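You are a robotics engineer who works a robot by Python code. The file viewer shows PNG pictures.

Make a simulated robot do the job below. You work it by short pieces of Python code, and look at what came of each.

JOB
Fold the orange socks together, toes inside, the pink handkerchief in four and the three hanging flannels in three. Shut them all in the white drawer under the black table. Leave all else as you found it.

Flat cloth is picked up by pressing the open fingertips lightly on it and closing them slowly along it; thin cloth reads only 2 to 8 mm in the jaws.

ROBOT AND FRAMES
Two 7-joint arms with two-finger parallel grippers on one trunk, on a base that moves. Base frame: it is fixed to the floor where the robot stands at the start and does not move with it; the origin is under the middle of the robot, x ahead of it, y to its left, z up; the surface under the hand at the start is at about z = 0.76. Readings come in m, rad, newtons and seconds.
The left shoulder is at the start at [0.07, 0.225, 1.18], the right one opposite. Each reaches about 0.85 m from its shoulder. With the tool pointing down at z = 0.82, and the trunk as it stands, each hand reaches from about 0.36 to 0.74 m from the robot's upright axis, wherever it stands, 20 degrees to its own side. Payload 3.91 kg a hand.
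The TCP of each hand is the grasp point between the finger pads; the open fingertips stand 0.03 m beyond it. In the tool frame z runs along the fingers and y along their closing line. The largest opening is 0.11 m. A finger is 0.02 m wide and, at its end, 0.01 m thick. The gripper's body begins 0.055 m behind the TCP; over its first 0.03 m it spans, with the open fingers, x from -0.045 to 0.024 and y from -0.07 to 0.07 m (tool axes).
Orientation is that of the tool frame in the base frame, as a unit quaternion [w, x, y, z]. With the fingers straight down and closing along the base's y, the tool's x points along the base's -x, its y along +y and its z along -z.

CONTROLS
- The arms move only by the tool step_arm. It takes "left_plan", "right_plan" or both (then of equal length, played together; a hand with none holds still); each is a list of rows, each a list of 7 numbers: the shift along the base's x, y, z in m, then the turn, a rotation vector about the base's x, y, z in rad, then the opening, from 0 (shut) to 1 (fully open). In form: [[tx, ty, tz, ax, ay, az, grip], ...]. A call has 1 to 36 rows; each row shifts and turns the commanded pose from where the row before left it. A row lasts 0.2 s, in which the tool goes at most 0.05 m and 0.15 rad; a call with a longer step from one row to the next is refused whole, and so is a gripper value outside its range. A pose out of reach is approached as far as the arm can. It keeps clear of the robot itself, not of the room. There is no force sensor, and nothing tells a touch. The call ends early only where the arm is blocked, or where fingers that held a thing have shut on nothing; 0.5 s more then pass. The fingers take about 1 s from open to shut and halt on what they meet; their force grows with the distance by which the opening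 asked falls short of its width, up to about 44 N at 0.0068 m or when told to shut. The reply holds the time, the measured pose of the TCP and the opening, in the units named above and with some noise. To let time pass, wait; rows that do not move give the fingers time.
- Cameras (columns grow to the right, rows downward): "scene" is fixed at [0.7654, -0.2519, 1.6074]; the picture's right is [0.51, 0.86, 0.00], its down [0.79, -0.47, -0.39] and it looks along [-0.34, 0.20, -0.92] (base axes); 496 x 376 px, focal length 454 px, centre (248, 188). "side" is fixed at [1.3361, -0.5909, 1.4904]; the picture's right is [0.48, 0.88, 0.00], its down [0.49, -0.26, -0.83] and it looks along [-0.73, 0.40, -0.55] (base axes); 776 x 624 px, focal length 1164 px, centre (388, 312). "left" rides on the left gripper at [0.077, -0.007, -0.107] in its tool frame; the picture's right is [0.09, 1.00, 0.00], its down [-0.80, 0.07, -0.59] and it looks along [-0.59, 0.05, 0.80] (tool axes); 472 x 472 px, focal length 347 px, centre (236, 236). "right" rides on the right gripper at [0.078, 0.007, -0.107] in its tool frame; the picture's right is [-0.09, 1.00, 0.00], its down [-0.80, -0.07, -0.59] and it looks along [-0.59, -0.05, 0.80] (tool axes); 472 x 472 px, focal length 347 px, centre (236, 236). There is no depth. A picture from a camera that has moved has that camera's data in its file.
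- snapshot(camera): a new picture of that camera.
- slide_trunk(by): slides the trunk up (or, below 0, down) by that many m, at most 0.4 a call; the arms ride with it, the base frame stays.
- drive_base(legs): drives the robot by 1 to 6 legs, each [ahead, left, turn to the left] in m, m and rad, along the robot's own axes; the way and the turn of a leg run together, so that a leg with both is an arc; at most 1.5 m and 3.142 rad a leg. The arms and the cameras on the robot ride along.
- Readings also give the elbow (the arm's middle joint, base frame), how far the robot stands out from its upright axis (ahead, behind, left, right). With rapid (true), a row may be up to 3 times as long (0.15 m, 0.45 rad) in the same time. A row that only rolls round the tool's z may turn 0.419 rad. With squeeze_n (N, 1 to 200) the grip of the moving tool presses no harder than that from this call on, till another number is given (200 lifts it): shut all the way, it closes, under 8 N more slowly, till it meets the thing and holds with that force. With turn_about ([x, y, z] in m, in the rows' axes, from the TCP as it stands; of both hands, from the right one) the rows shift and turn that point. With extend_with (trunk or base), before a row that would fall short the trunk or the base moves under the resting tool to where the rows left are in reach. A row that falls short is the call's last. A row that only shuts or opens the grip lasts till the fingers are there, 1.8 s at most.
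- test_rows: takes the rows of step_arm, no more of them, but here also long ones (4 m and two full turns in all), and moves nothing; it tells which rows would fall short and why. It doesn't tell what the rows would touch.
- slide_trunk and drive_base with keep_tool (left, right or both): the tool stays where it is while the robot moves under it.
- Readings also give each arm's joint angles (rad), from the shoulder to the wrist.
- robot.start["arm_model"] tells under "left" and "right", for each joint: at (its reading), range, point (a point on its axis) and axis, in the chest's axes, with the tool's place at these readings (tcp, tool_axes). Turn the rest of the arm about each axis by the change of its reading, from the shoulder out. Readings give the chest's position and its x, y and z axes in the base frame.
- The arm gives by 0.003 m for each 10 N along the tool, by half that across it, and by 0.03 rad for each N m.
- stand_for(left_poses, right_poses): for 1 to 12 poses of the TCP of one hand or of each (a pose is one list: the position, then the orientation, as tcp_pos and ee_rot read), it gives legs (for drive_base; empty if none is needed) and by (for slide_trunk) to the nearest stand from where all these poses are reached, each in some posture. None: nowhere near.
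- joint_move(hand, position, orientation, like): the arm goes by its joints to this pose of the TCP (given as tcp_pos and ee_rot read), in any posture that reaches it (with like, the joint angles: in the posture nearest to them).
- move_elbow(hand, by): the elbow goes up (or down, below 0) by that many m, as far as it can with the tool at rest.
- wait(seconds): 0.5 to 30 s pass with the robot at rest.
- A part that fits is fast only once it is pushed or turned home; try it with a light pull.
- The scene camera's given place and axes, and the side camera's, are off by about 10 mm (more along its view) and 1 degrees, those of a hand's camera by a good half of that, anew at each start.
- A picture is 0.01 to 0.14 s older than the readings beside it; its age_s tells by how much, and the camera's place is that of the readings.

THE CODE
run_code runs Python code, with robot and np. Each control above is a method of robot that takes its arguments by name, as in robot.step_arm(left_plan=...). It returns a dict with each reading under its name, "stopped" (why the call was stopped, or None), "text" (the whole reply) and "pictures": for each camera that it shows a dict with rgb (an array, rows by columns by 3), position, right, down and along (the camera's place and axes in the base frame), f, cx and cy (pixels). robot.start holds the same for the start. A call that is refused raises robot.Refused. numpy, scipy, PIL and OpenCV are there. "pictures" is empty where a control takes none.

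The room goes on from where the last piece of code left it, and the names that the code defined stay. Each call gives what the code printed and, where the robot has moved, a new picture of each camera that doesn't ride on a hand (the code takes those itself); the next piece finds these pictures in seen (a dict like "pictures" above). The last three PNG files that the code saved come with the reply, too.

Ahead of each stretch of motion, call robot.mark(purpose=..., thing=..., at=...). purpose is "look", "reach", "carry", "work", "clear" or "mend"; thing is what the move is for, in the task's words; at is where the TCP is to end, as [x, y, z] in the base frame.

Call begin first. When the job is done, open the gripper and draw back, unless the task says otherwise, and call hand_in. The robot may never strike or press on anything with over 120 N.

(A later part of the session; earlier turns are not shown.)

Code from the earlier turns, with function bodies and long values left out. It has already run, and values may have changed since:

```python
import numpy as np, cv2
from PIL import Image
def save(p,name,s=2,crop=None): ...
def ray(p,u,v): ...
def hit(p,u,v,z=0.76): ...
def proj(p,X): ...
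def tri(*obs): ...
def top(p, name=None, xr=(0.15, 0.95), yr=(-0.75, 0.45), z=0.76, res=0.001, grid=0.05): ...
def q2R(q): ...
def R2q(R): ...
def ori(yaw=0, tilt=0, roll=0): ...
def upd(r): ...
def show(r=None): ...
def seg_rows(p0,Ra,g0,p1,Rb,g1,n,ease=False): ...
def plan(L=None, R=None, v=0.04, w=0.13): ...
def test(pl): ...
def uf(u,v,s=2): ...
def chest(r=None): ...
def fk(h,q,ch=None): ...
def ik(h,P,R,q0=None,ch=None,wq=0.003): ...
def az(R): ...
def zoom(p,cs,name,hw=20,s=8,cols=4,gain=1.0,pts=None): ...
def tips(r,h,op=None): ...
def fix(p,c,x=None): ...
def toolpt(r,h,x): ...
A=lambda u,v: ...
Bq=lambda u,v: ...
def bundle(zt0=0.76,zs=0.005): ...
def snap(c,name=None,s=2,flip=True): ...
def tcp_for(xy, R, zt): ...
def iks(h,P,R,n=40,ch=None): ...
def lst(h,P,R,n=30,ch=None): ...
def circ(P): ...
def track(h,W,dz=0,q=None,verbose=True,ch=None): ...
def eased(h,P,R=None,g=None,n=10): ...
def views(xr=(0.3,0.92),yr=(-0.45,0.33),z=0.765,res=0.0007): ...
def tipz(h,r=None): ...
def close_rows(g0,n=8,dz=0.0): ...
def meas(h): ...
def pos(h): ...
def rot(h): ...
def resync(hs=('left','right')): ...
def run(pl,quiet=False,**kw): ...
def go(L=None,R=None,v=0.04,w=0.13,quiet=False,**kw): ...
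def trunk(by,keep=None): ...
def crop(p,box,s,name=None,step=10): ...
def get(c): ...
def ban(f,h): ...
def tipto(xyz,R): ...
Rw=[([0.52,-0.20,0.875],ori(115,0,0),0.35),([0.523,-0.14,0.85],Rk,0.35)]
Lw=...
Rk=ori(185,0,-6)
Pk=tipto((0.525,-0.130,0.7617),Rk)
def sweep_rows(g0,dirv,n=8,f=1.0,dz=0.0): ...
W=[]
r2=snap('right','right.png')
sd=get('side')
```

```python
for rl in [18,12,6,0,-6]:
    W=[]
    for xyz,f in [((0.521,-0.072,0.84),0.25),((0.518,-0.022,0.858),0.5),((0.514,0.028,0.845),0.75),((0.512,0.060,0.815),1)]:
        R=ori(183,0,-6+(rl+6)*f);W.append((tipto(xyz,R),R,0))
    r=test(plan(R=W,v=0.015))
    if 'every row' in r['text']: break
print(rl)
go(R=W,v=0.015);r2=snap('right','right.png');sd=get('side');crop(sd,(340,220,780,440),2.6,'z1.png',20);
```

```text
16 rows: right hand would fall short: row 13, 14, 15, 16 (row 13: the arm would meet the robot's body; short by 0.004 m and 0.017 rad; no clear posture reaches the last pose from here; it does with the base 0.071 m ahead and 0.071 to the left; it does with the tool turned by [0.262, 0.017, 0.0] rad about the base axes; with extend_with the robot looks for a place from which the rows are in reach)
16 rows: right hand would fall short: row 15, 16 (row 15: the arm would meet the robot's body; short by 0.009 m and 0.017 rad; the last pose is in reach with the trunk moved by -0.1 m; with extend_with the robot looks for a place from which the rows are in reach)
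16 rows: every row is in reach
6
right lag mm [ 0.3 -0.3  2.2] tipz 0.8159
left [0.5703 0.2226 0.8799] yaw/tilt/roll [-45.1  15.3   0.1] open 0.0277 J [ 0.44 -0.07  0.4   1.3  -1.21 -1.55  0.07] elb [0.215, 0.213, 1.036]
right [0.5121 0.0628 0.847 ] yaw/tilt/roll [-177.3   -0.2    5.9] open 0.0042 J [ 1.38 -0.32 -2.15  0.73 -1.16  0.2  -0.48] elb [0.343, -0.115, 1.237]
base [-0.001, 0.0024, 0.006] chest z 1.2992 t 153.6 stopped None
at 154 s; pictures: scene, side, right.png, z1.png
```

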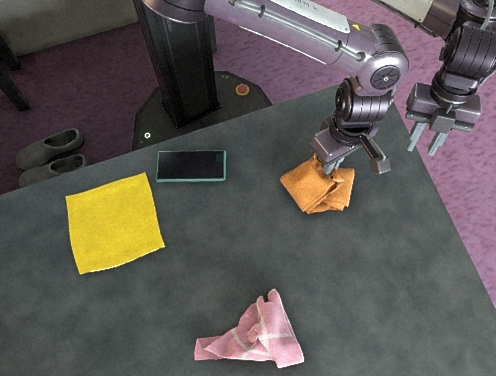

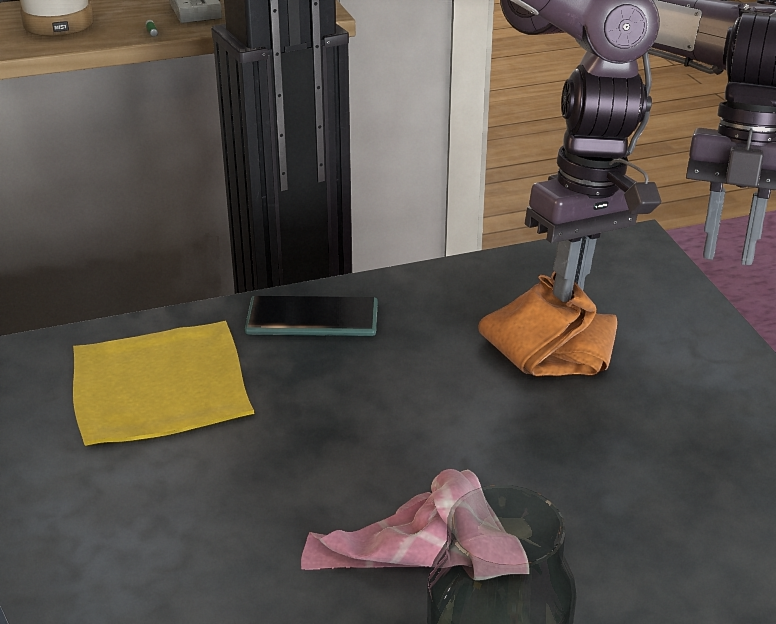

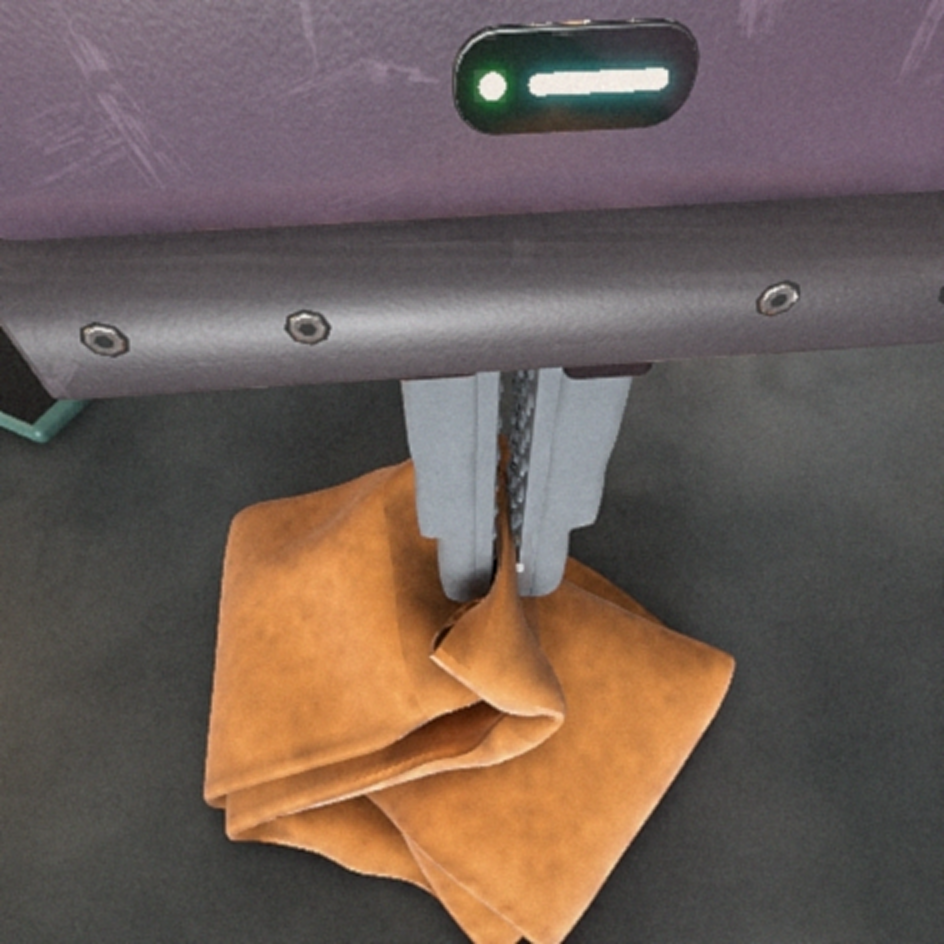

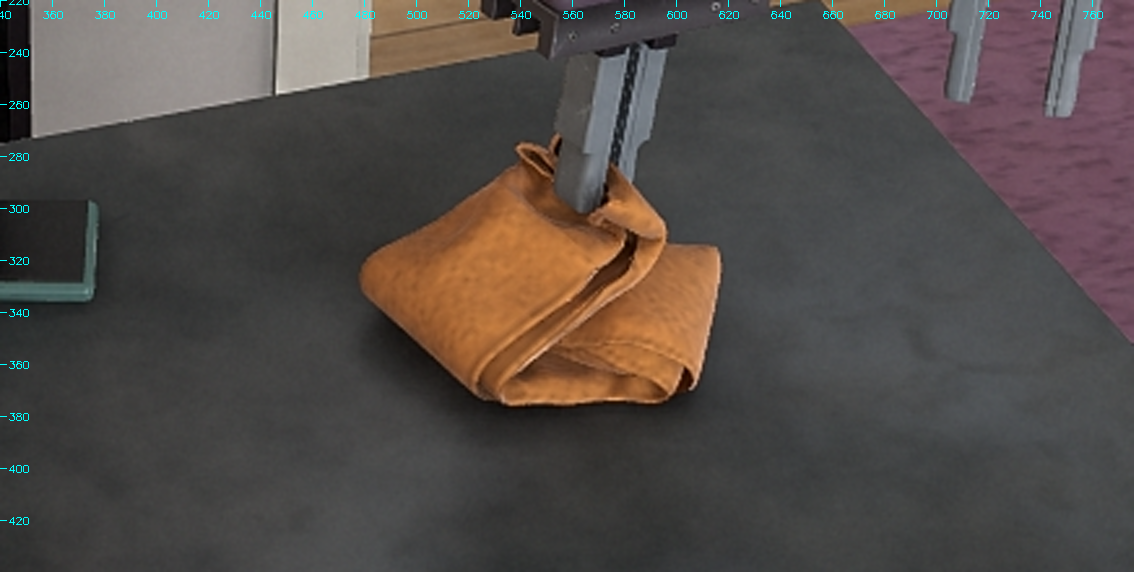

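```python
R1=ori(183,0,3);R2=ori(183,0,-6);R3=ori(183,0,-12)
W=[(tipto((0.513,0.066,0.792),R1),R1,0,0.008),(tipto((0.513,0.073,0.793),R1),R1,0.17),(None,None,0.2),(None,None,0.2),(tipto((0.516,0.10,0.797),R2),R2,0.2,0.008),(tipto((0.518,0.115,0.80),R3),R3,0.2,0.008),(tipto((0.52,0.11,0.85),R3),R3,0.2,0.02)]
r=test(plan(R=W))
if 'every row' in r['text']:
    go(R=W)
    robot.mark(purpose='reach',thing='pink handkerchief',at=[0.62,-0.22,0.92])
    go(R=[([0.56,-0.02,0.91],ori(180,0,-5),0.3),([0.60,-0.20,0.93],ori(150,0,0),0.3)])
r2=snap('right','right.png');sd=get('side');crop(sd,(440,260,680,420),4,'z1.png',20);crop(get('scene'),(260,140,380,230),8,'z2.png');
```

```text
14 rows: every row is in reach
right lag mm [-0.6 -0.9  1.9] tipz 0.8475
left [0.5703 0.2226 0.8799] yaw/tilt/roll [-45.1  15.3   0.1] open 0.0277 J [ 0.44 -0.07  0.4   1.3  -1.22 -1.55  0.07] elb [0.215, 0.213, 1.036]
right [0.5197 0.1029 0.8812] yaw/tilt/roll [-1.772e+02 -1.000e-01 -1.180e+01] open 0.022 J [ 0.85 -0.19 -0.67  0.76 -1.34 -1.01 -1.24] elb [0.3, -0.155, 1.118]
base [-0.001, 0.0024, 0.006] chest z 1.2988 t 158.8 stopped None
NOT RUN: right hand would fall short: row 4, 5, 6, 7, 8, 9 (row 4: the arm would meet the robot's body; short by 0.029 m and 0.035 rad; another posture of the arm reaches the last pose; with extend_with the robot looks for a place from which the rows are in reach)
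Traceback (most recent call last):
  File "code55", line 8, in <module>
    go(R=[([0.56,-0.02,0.91],ori(180,0,-5),0.3),([0.60,-0.20,0.93],ori(150,0,0),0.3)])
    ~~^^^^^^^^^^^^^^^^^^^^^^^^^^^^^^^^^^^^^^^^^^^^^^^^^^^^^^^^^^^^^^^^^^^^^^^^^^^^^^^^
  File "code29", line 24, in go
    if 'every row' not in r['text']: print('NOT RUN:',r['text']);raise RuntimeError('short')
                                                                 ^^^^^^^^^^^^^^^^^^^^^^^^^^^
RuntimeError: short
at 159 s; pictures: scene, side
```

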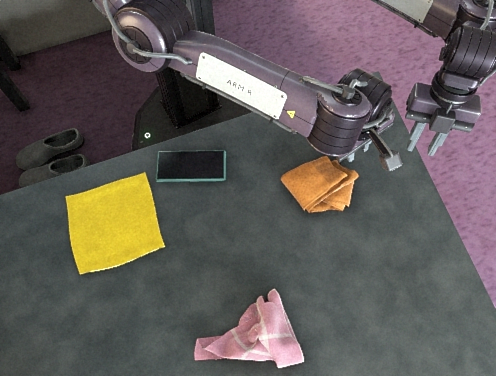

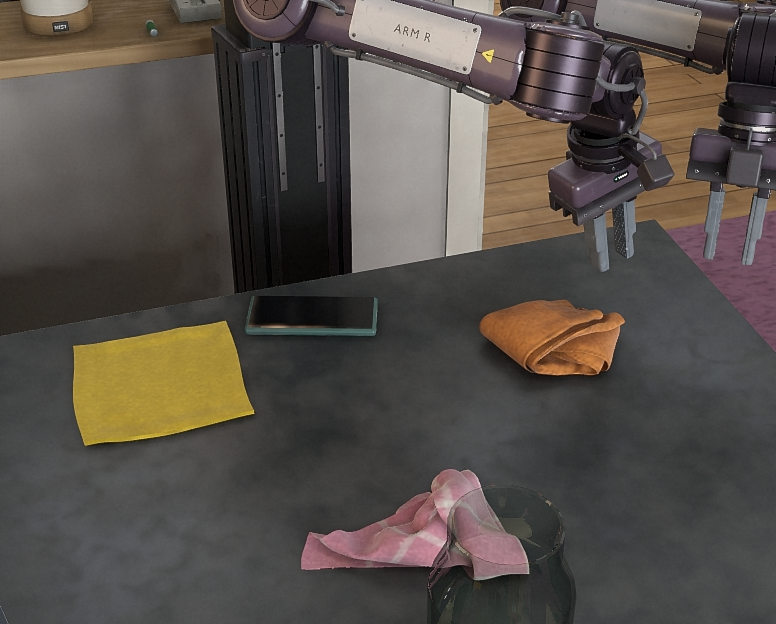

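```python
r=upd(robot.move_elbow(hand='right',by=0.16));show();print(r['text'][:200])
r2=snap('right','right.png');sd=get('side');crop(sd,(440,260,680,420),4,'z1.png',20);crop(get('scene'),(260,140,380,230),8,'z2.png');
```

```text
left [0.5701 0.2229 0.8798] yaw/tilt/roll [-45.1  15.3   0.1] open 0.0277 J [ 0.44 -0.07  0.4   1.3  -1.22 -1.55  0.07] elb [0.215, 0.213, 1.036]
right [0.52   0.1042 0.8818] yaw/tilt/roll [-1.772e+02 -1.000e-01 -1.180e+01] open 0.022 J [ 1.53 -0.16 -2.17  1.01 -0.83  0.33 -0.3 ] elb [0.363, -0.16, 1.276]
base [-0.001, 0.0024, 0.006] chest z 1.2986 t 161.2 stopped None
clock: 161.2
left_tcp_pos: [0.5701, 0.2229, 0.8798]
left_ee_rot: [0.123, 0.38, 0.915, -0.05]
left_opening: 0.0277
left_joint angles: [0.442, -0.066, 0.405, 1.295, -1.218, -1.553, 0.073]
left_elbow: [0
at 161 s; pictures: scene, side, right.png, z1.png, z2.png
```

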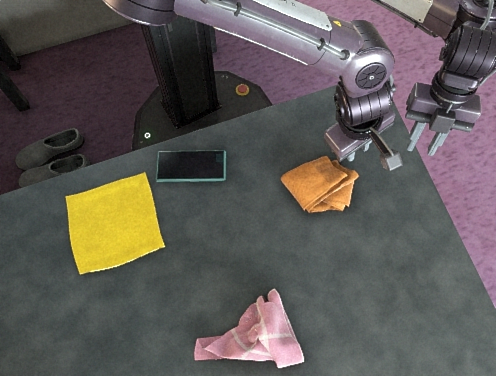

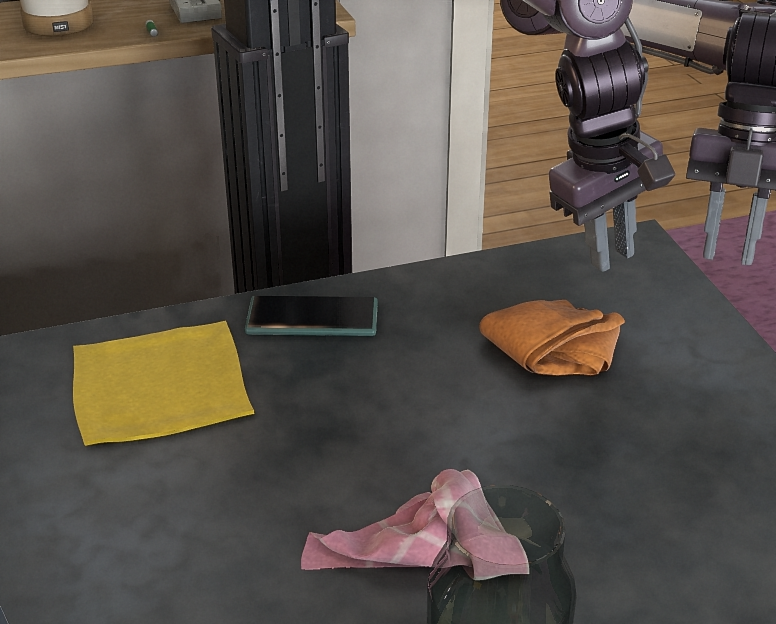

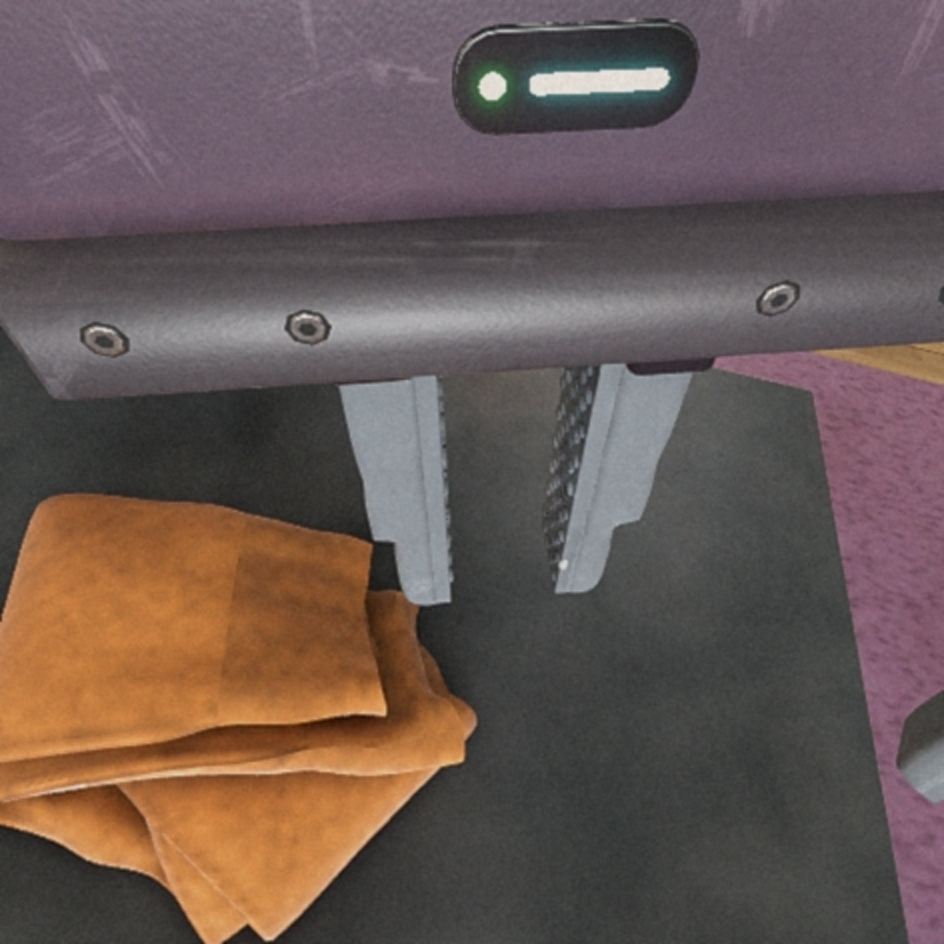

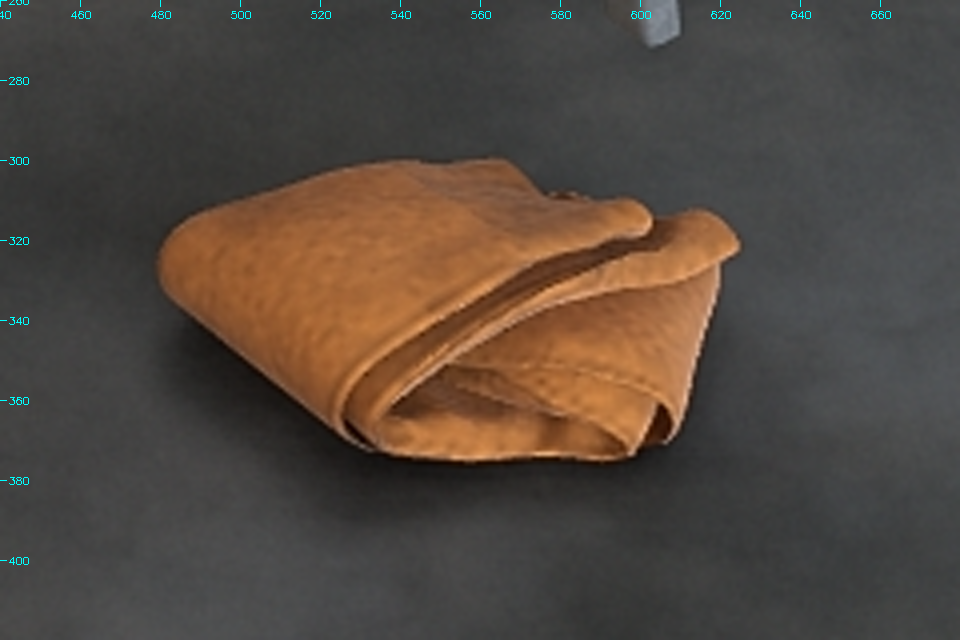

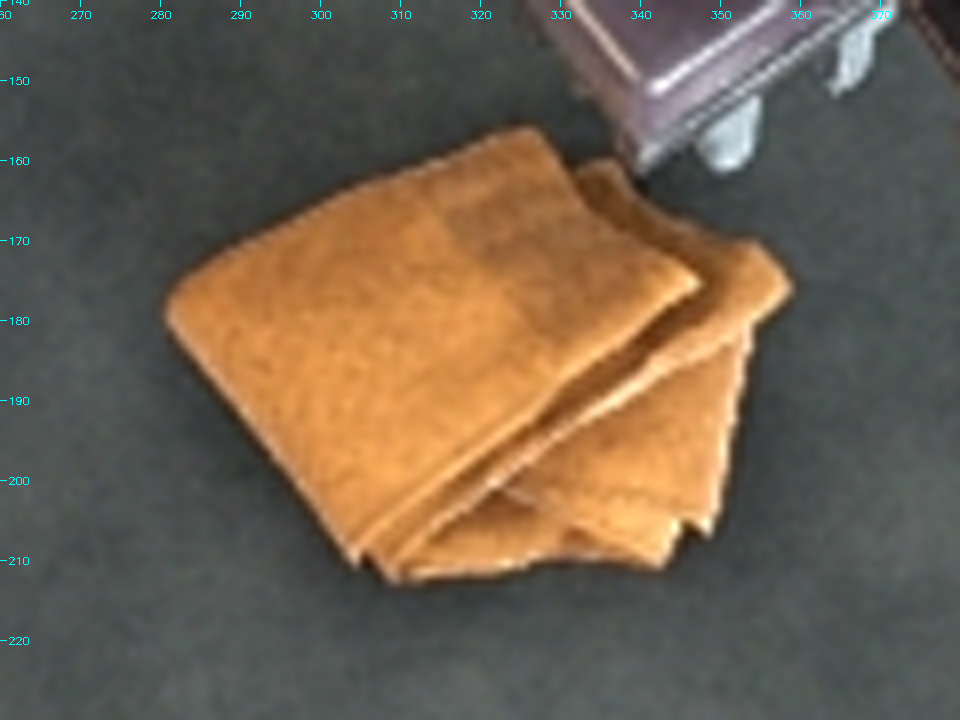

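```python
resync(['right'])
go(R=[([0.55,-0.05,0.92],ori(140,0,-3),0.3),([0.59,-0.24,0.93],ori(25,3,0),0.3)],w=0.149)
rh=snap('right','right.png');sd=get('side');sc=get('scene');crop(sd,(290,450,550,600),4.5,'z1.png',20);crop(sc,(180,275,320,376),8,'z2.png');
```

```text
right lag mm [ 0.8 -3.1 -0.4] tipz 0.899
left [0.5702 0.2212 0.8802] yaw/tilt/roll [-45.1  15.2   0.2] open 0.0277 J [ 0.44 -0.06  0.4   1.29 -1.22 -1.55  0.07] elb [0.214, 0.214, 1.036]
right [ 0.5908 -0.2431  0.9296] yaw/tilt/roll [25.2  3.  -0.2] open 0.0331 J [ 1.46  0.6  -1.74  1.15 -1.26  0.    1.7 ] elb [0.327, -0.377, 1.268]
base [-0.001, 0.0024, 0.006] chest z 1.2997 t 165.6 stopped None
at 166 s; pictures: scene, side, right.png, z1.png, z2.png
```

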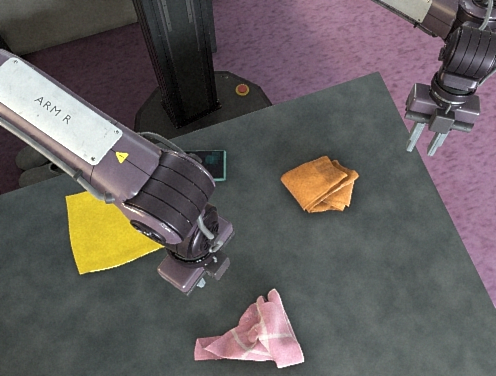

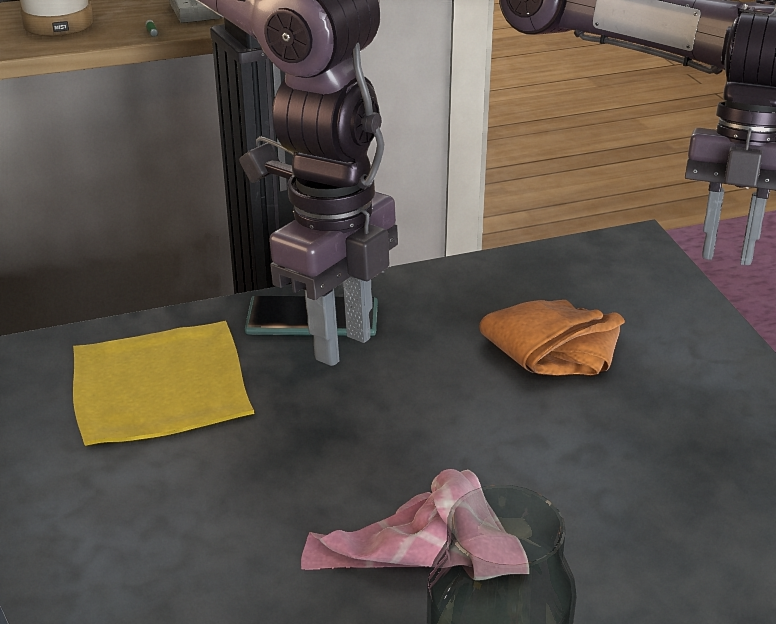

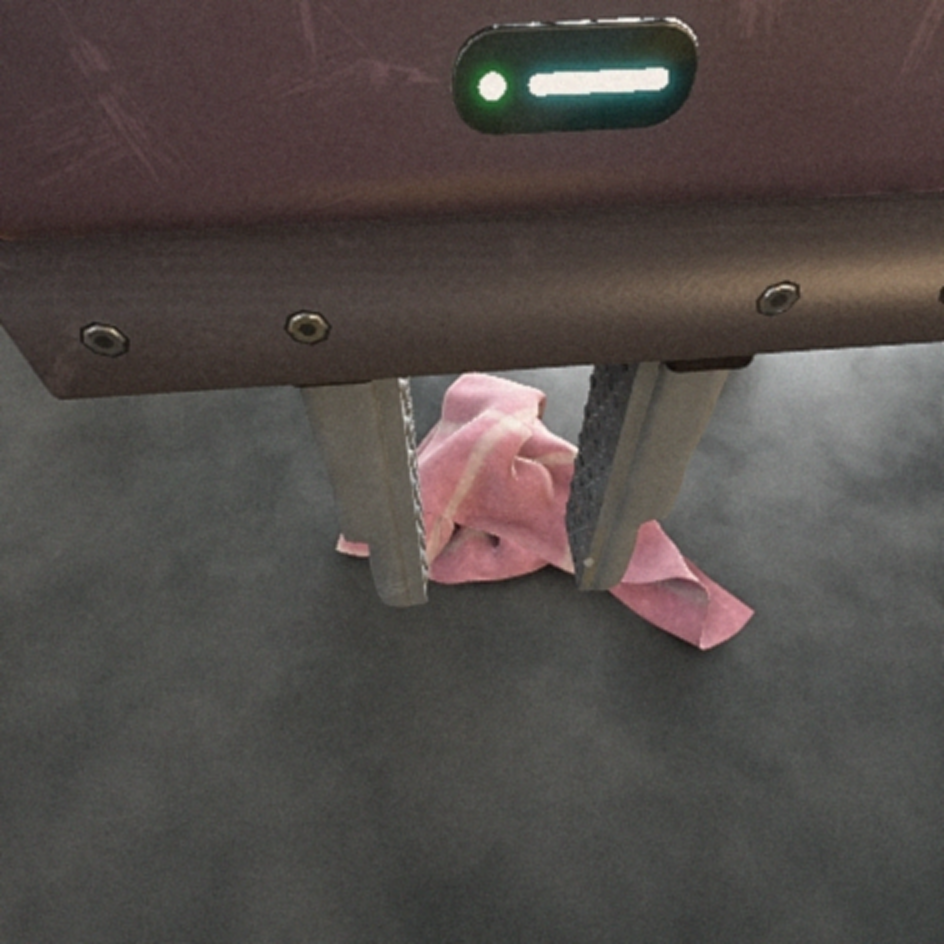

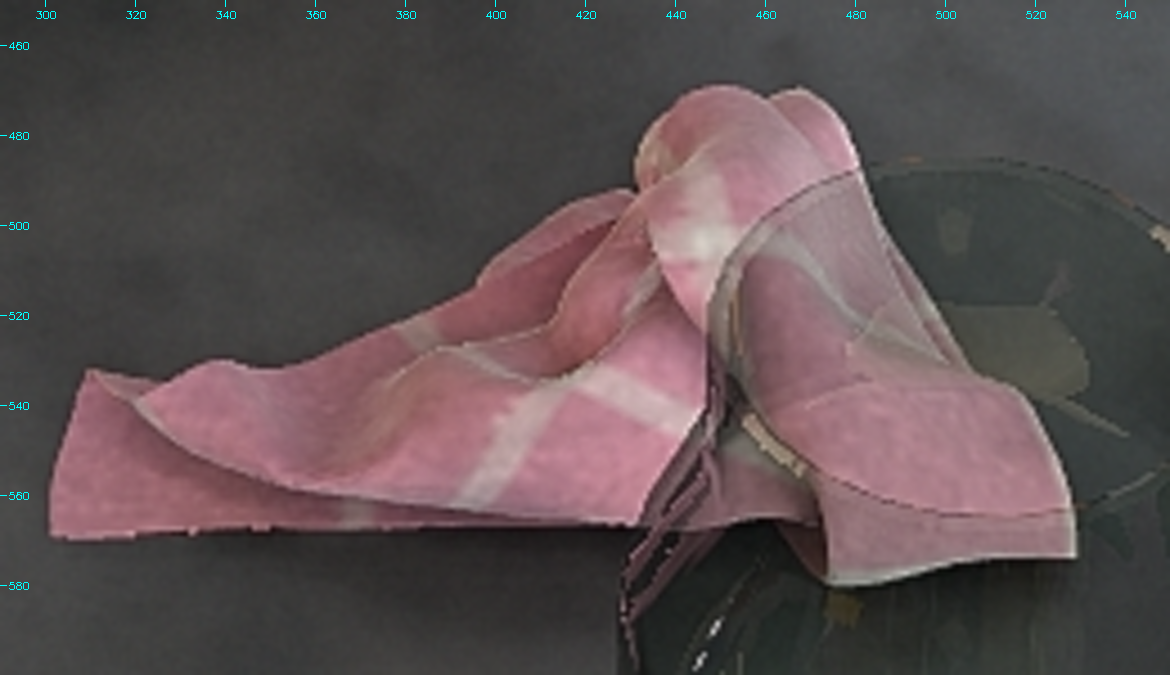

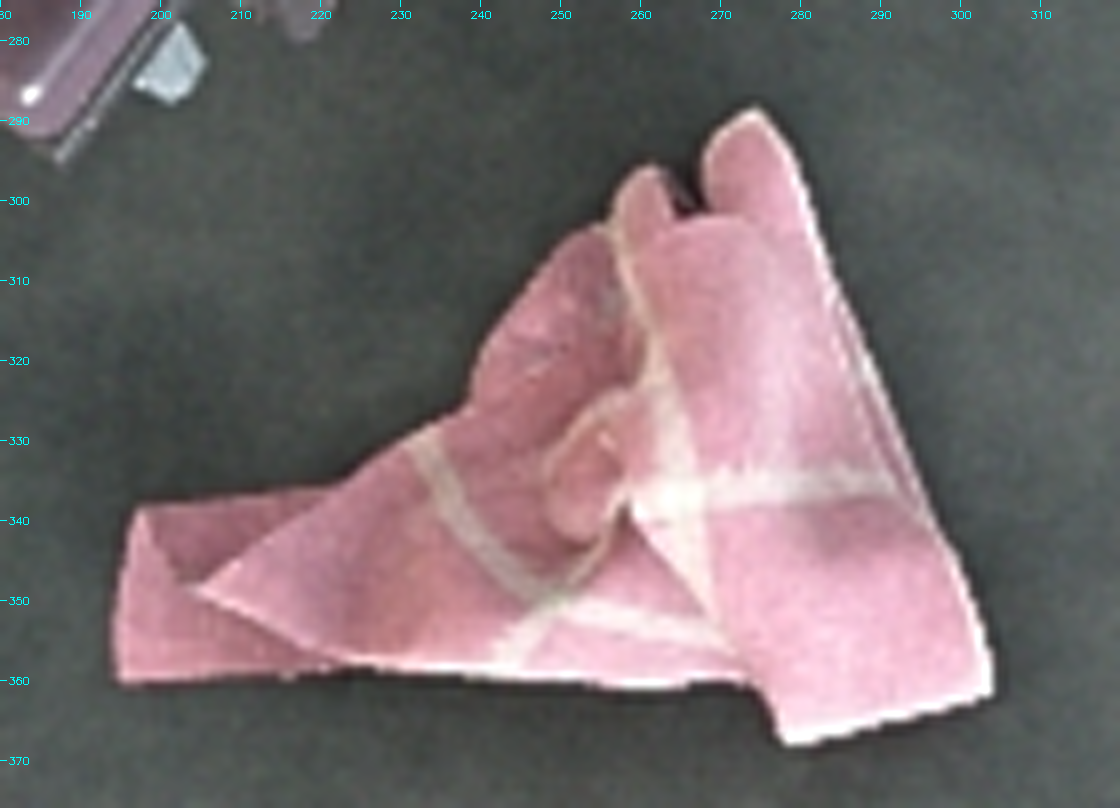

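```python
print('C',tri((rh,*uf(753,612)),(sd,301,569),(sc,194.5,360)))
print('crease',tri((rh,*uf(703,650)),(sd,309,532),(sc,197,338)))
def drive(legs,keep=None):
    r=upd(robot.drive_base(legs=[[float(x) for x in l] for l in legs],**({'keep_tool':keep} if keep else {})))
    if r['stopped']: print('STOPPED',r['stopped'],r['text'])
    resync();show();print('stands out',r['stands out']);return r
robot.mark(purpose='reach',thing='pink handkerchief',at=[0.68,-0.16,0.83])
drive([[0,0,-0.25]])
test(plan(L=[([0.62,-0.07,0.90],ori(-35,25),0.27)]))
```

```text
C (array([ 0.68826843, -0.33244337,  0.76017457]), [array([-0.8, -0.6]), array([ 0.4, -0.2]), array([0.3, 0.1])])
crease (array([ 0.65846005, -0.31178979,  0.76820899]), [array([0.7, 0. ]), array([-0.4, -0.3]), array([-0.1,  0.3])])
left [0.6077 0.076  0.8798] yaw/tilt/roll [-59.3  15.2   0. ] open 0.0277 J [ 0.44 -0.06  0.4   1.29 -1.22 -1.55  0.07] elb [0.26, 0.155, 1.036]
right [ 0.5136 -0.3789  0.9297] yaw/tilt/roll [10.9  3.  -0.2] open 0.0331 J [ 1.46  0.6  -1.74  1.15 -1.26  0.    1.7 ] elb [0.225, -0.446, 1.268]
base [0.0031, 0.0007, -0.25] chest z 1.2997 t 167.0 stopped None
stands out [0.64, 0.26, 0.37, 0.45]
4 rows: every row is in reach
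at 167 s; pictures: scene, side
```

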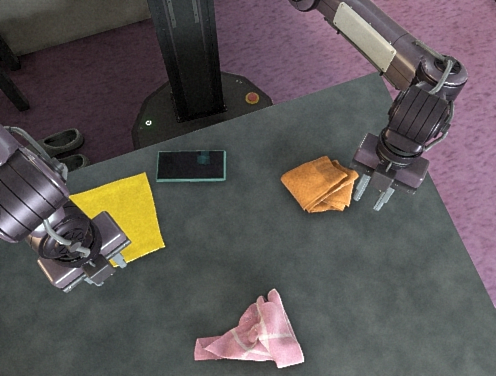

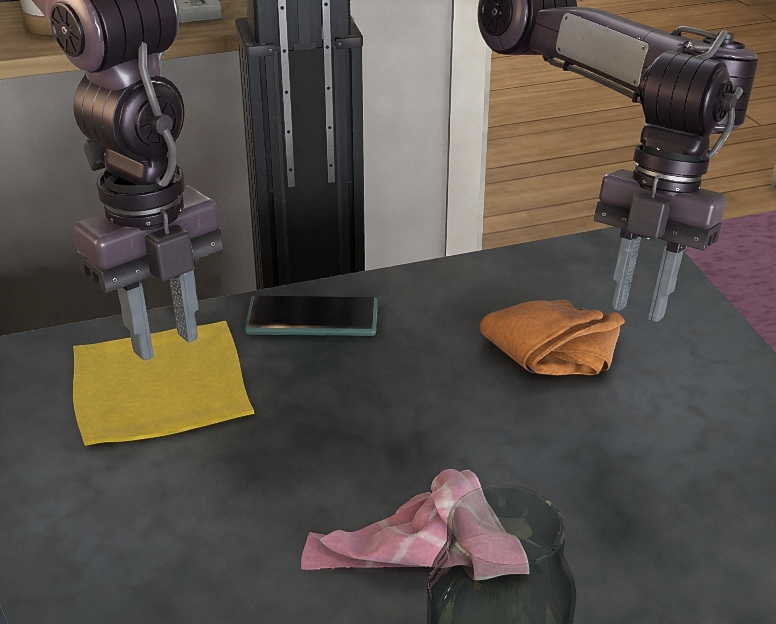

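```python
go(L=[([0.63,-0.10,0.88],ori(-35,26),0.27)],R=[([0.60,-0.345,0.89],ori(10,24),0.27)])
r=upd(robot.move_elbow(hand='left',by=0.2));show()
lh=snap('left','left.png');rh=snap('right','right.png')
```

```text
left lag mm [-0.1 -2.1  0.3] tipz 0.8489
right lag mm [ 0.6  0.6 -0.4] tipz 0.8581
left [ 0.6299 -0.1021  0.8803] yaw/tilt/roll [-34.8  26.2   0.1] open 0.0277 J [ 0.47  0.   -0.33  1.23 -0.43 -1.18  0.41] elb [0.27, 0.158, 1.041]
right [ 0.6006 -0.3444  0.8896] yaw/tilt/roll [10.1 24.3  0.1] open 0.03 J [ 1.31  0.55 -1.69  1.07 -0.81 -0.12  1.63] elb [0.228, -0.433, 1.228]
base [0.0031, 0.0007, -0.25] chest z 1.2997 t 169.1 stopped None
left [ 0.6301 -0.1014  0.8801] yaw/tilt/roll [-34.8  26.2   0.1] open 0.0277 J [ 1.41  0.3  -1.94  1.17 -0.72 -0.22  2.07] elb [0.419, 0.2, 1.246]
right [ 0.6008 -0.3444  0.8898] yaw/tilt/roll [10.1 24.3  0.1] open 0.03 J [ 1.3   0.55 -1.69  1.07 -0.81 -0.12  1.63] elb [0.228, -0.433, 1.229]
base [0.0031, 0.0007, -0.25] chest z 1.3009 t 171.9 stopped None
at 172 s; pictures: scene, side, left.png, right.png
```

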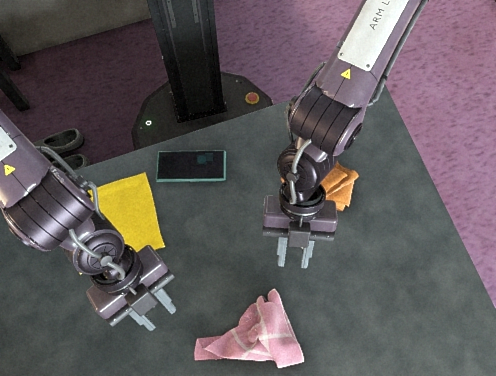

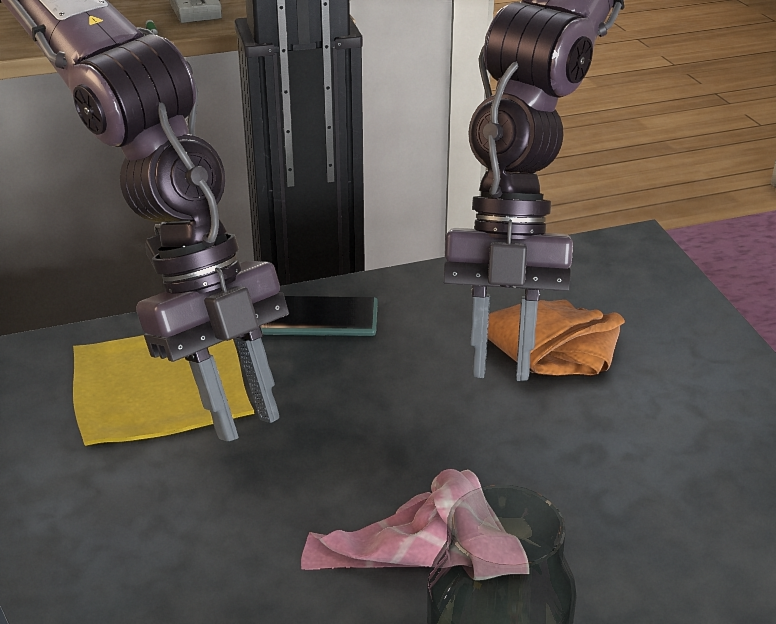

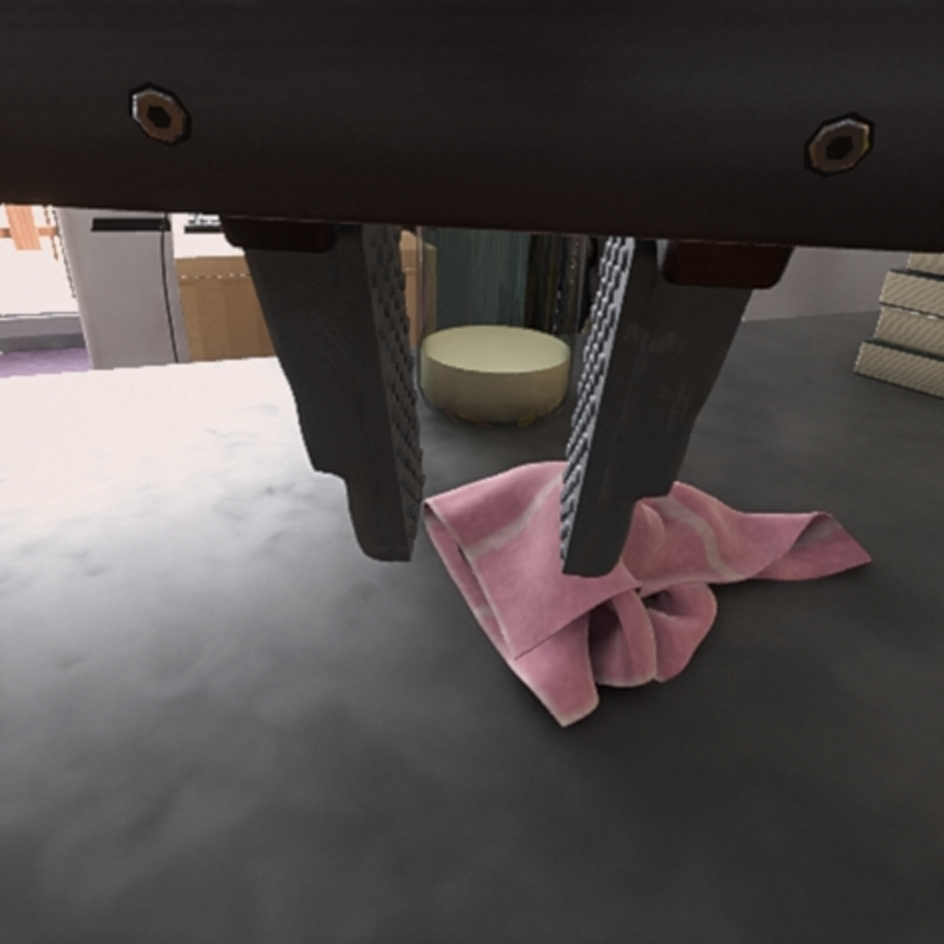

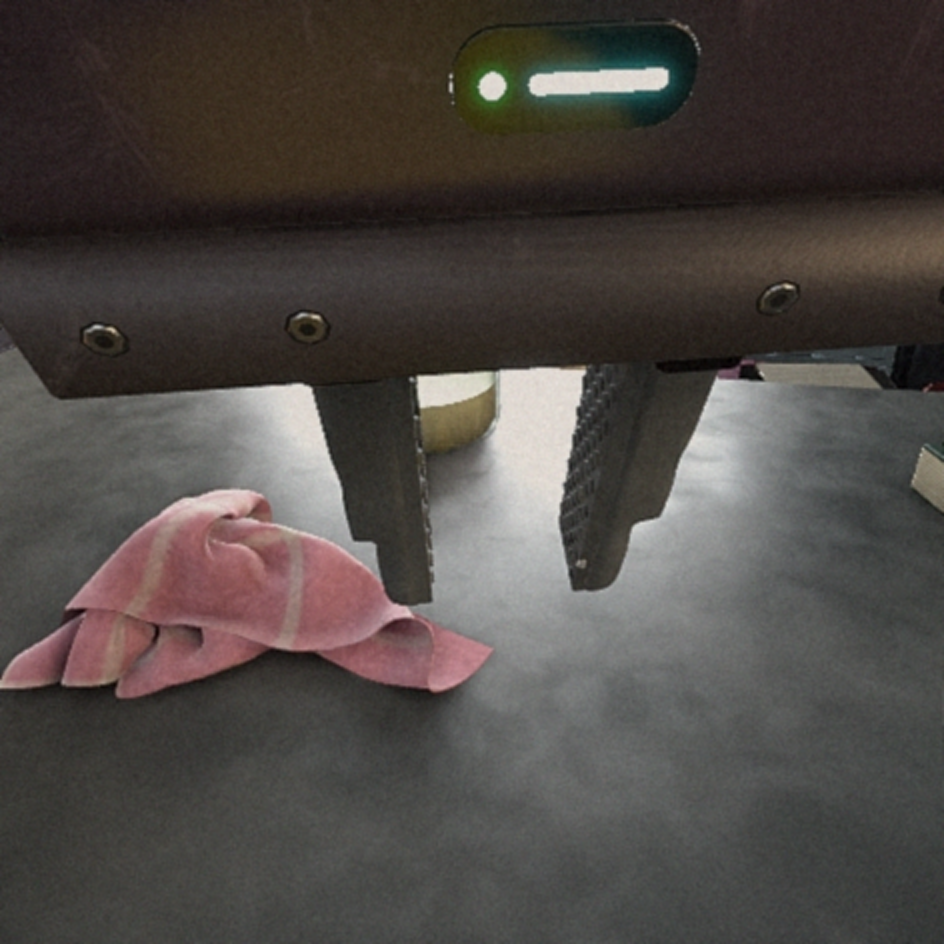

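```python
sc=get('scene');sd=get('side')
A_,e=tri((lh,*uf(516,657)),(rh,*uf(65,610)));print('A',A_,e,proj(sc,A_),proj(sd,A_))
print('stripe on edge',tri((lh,*uf(638,588)),(rh,*uf(135,615))))
print('stripe2 on edge',tri((lh,*uf(735,580)),(rh,*uf(286,650))))
print('C',tri((lh,*uf(872,560)),(rh,*uf(494,649)),(sd,301,569)))
print('stripe left edge',tri((lh,*uf(468,553)),(sc,291.5,335.5)))
print('low tip',tri((lh,*uf(563,726)),(sc,274.5,289)))
a=crop(lh,(90,90,280,260),6)[::-1,::-1];Image.fromarray(a).save('z1.png')
b=crop(rh,(330,100,472,250),7)[::-1,::-1];Image.fromarray(b).save('z2.png')
```

```text
A [ 0.68879981 -0.15131137  0.76711918] [array([1.9, 6.9]), array([ 1.6, -5.5])] [282.40025711 307.78826976] [483.54859135 494.91627614]
stripe on edge (array([ 0.67771192, -0.19462935,  0.78234665]), [array([-0.1, -0.2]), array([-0. ,  0.1])])
stripe2 on edge (array([ 0.68045971, -0.25139293,  0.76436468]), [array([-0. , -0.1]), array([-0. ,  0.1])])
C (array([ 0.68092978, -0.33307058,  0.75683126]), [array([8.6, 8.6]), array([  1.2, -11.4]), array([-3.6, -2.8])])
stripe left edge (array([ 0.73850904, -0.16263474,  0.76984228]), [array([-0.3, -0. ]), array([0.1, 0. ])])
low tip (array([ 0.65237557, -0.14591144,  0.76628526]), [array([-0.5, -0.1]), array([0.1, 0. ])])
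at 172 s; pictures: z1.png, z2.png
```

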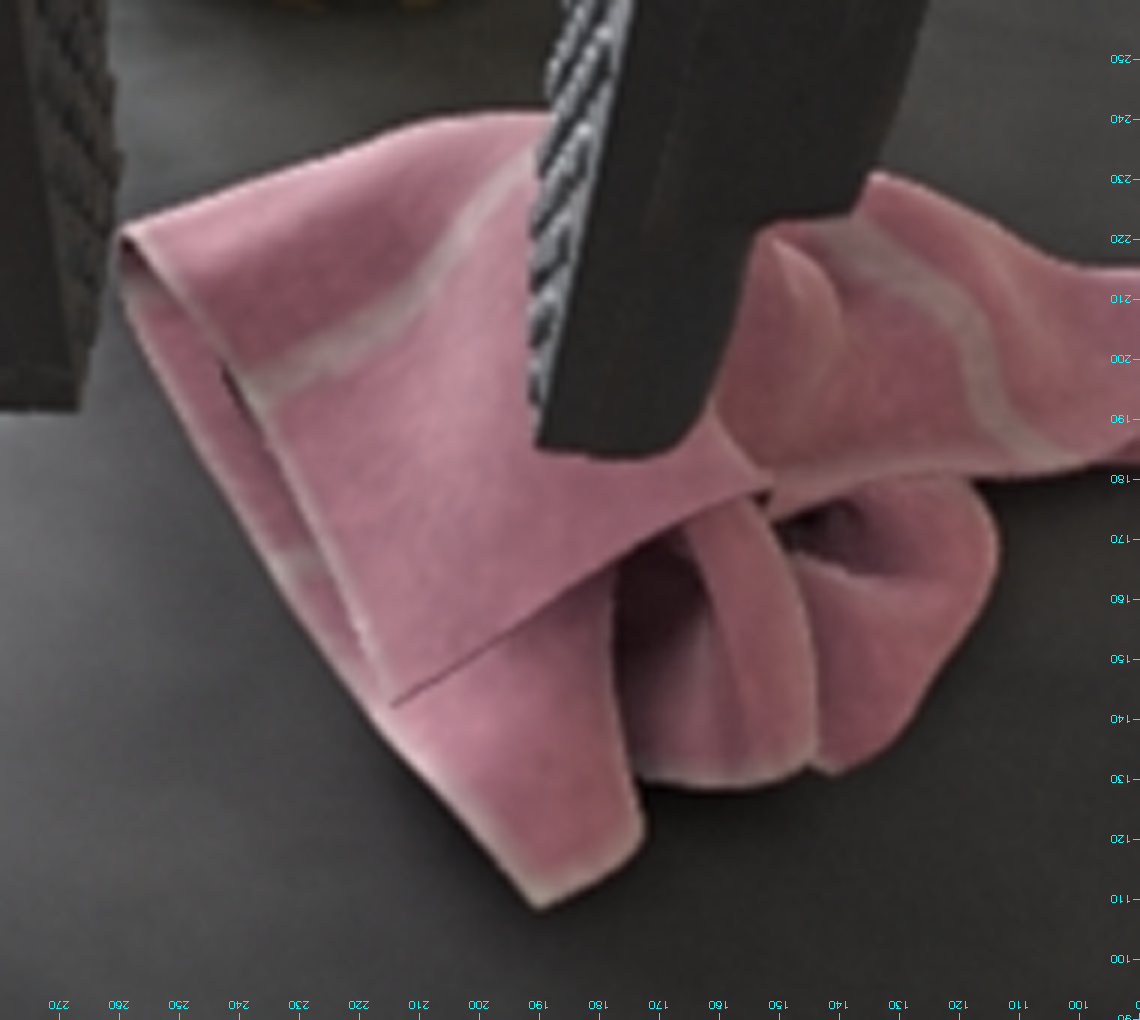

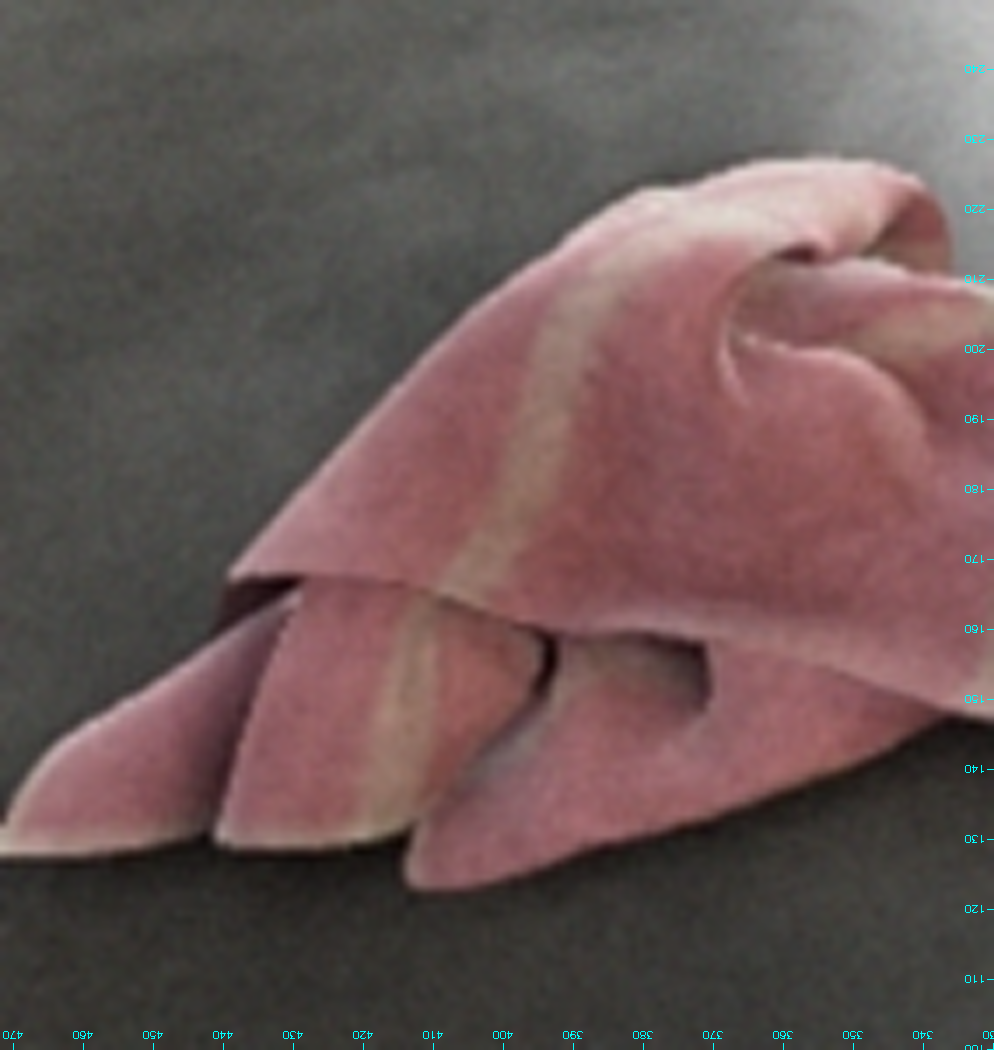

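```python
Cc=np.array([0.6875,-0.3325]);dg=np.array([np.cos(np.radians(98)),np.sin(np.radians(98))])
Rc=ori(8,28,2);Pc=tcp_for(Cc+0.008*dg+[-0.002,0],Rc,0.7585)
robot.mark(purpose='reach',thing='pink handkerchief corner',at=[float(x) for x in Pc])
resync()
go(L=[([0.56,-0.02,1.07],ori(-70,35),0.3)],R=[([0.62,-0.34,0.985],ori(8,26),0.28)],quiet=True)
trunk(-0.14)
go(R=[(Pc+[-0.003,0,0.015],Rc,0.28,0.03)])
rh=snap('right','right.png')
print(hit(rh,*uf(494,649),0.761))
```

```text
left [ 0.5595 -0.0189  0.9314] yaw/tilt/roll [-70.4  34.8   0.2] open 0.0338 J [ 1.82  0.91 -1.92  1.86 -0.77  0.1   1.59] elb [0.367, 0.372, 1.201]
right [ 0.6201 -0.3395  0.846 ] yaw/tilt/roll [ 7.8 25.7  0.2] open 0.03 J [ 1.47  0.56 -1.65  1.15 -0.97 -0.11  1.74] elb [0.232, -0.439, 1.132]
base [0.0031, 0.0007, -0.25] chest z 1.1589 t 176.3 stopped None
right lag mm [-0.5  0.2 -0.9] tipz 0.772
left [ 0.5599 -0.0189  0.9306] yaw/tilt/roll [-70.4  34.8   0.2] open 0.0338 J [ 1.82  0.91 -1.92  1.86 -0.77  0.1   1.59] elb [0.367, 0.372, 1.201]
right [ 0.6758 -0.3261  0.8038] yaw/tilt/roll [ 8.  27.8  1.7] open 0.03 J [ 1.4   0.32 -1.67  0.73 -0.85  0.01  1.6 ] elb [0.272, -0.378, 1.106]
base [0.0031, 0.0007, -0.25] chest z 1.1589 t 178.1 stopped None
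[ 0.67835428 -0.32197408  0.761     ]
at 178 s; pictures: scene, side, right.png
```

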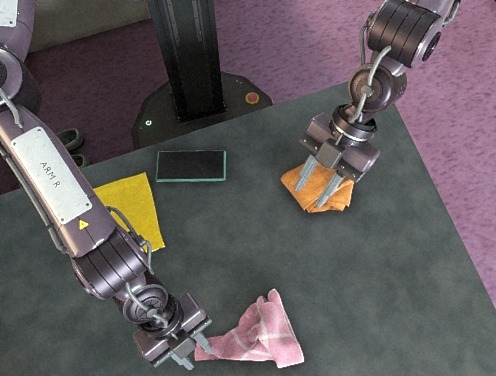

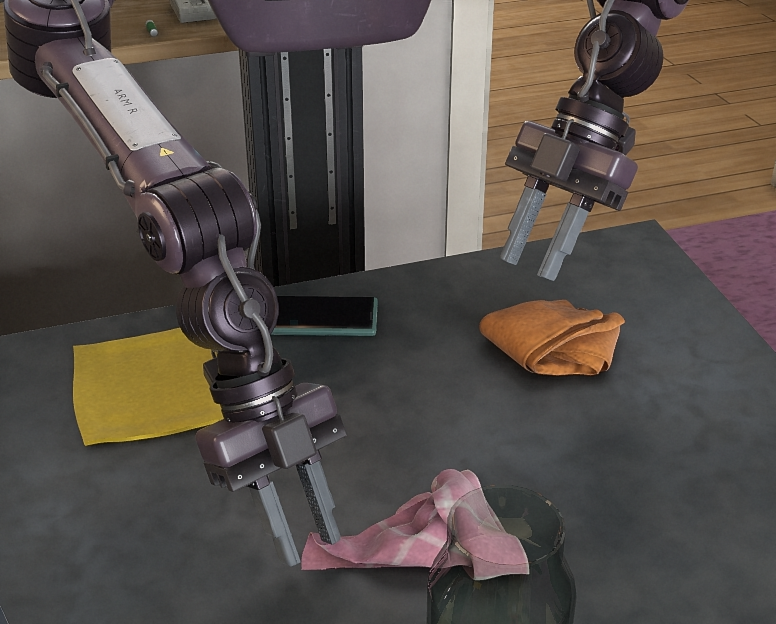

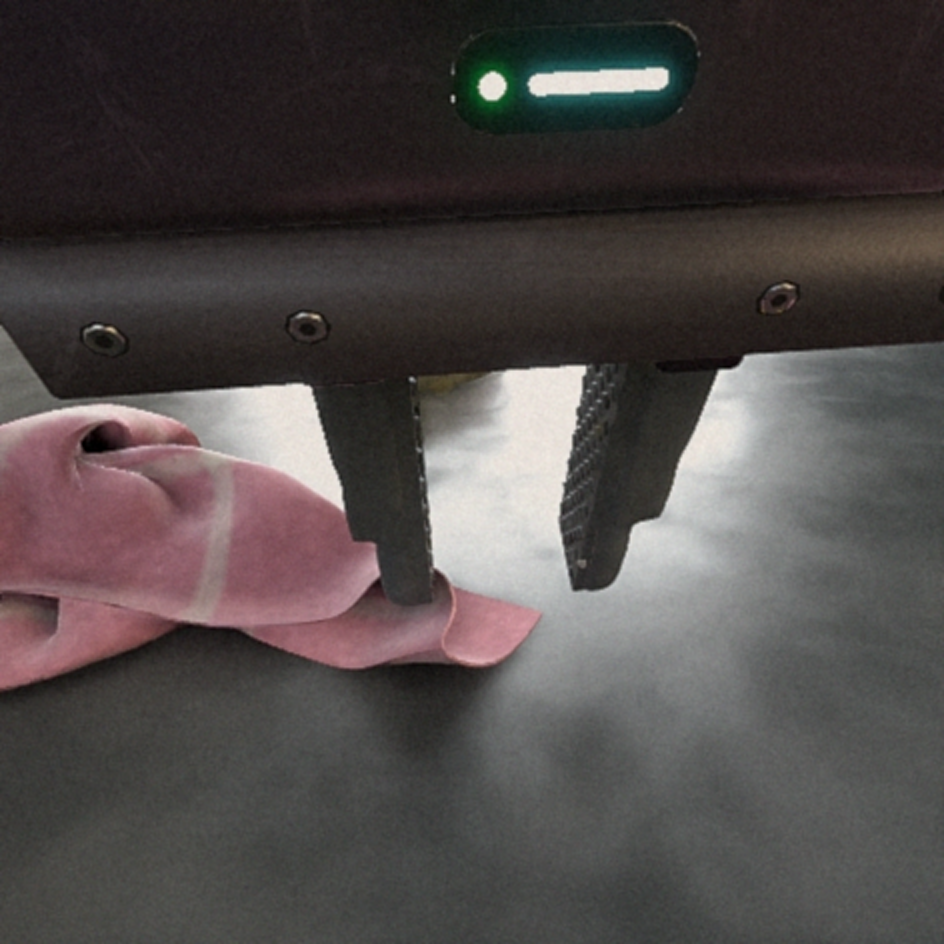

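```python
Pc=Pc+[0.002,0,0]
go(R=[(Pc+[0.001,-0.016,0.02],Rc,0.28,0.01),(Pc+[0.001,-0.016,0.005],Rc,0.28,0.008),(Pc+[0,-0.001,0.0045],Rc,0.28,0.005),(Pc+[0,-0.001,0],Rc,0.28,0.003)])
rh=snap('right','right.png')
```

```text
right lag mm [-0.3  0.4  2.7] tipz 0.7605
left [ 0.5594 -0.0186  0.9309] yaw/tilt/roll [-70.4  34.9   0.2] open 0.0338 J [ 1.82  0.91 -1.92  1.86 -0.77  0.1   1.59] elb [0.367, 0.372, 1.201]
right [ 0.681  -0.3269  0.7924] yaw/tilt/roll [ 7.9 28.1  1.8] open 0.03 J [ 1.37  0.27 -1.67  0.64 -0.83  0.04  1.57] elb [0.277, -0.365, 1.098]
base [0.0031, 0.0007, -0.25] chest z 1.159 t 180.3 stopped None
at 180 s; pictures: scene, side, right.png
```

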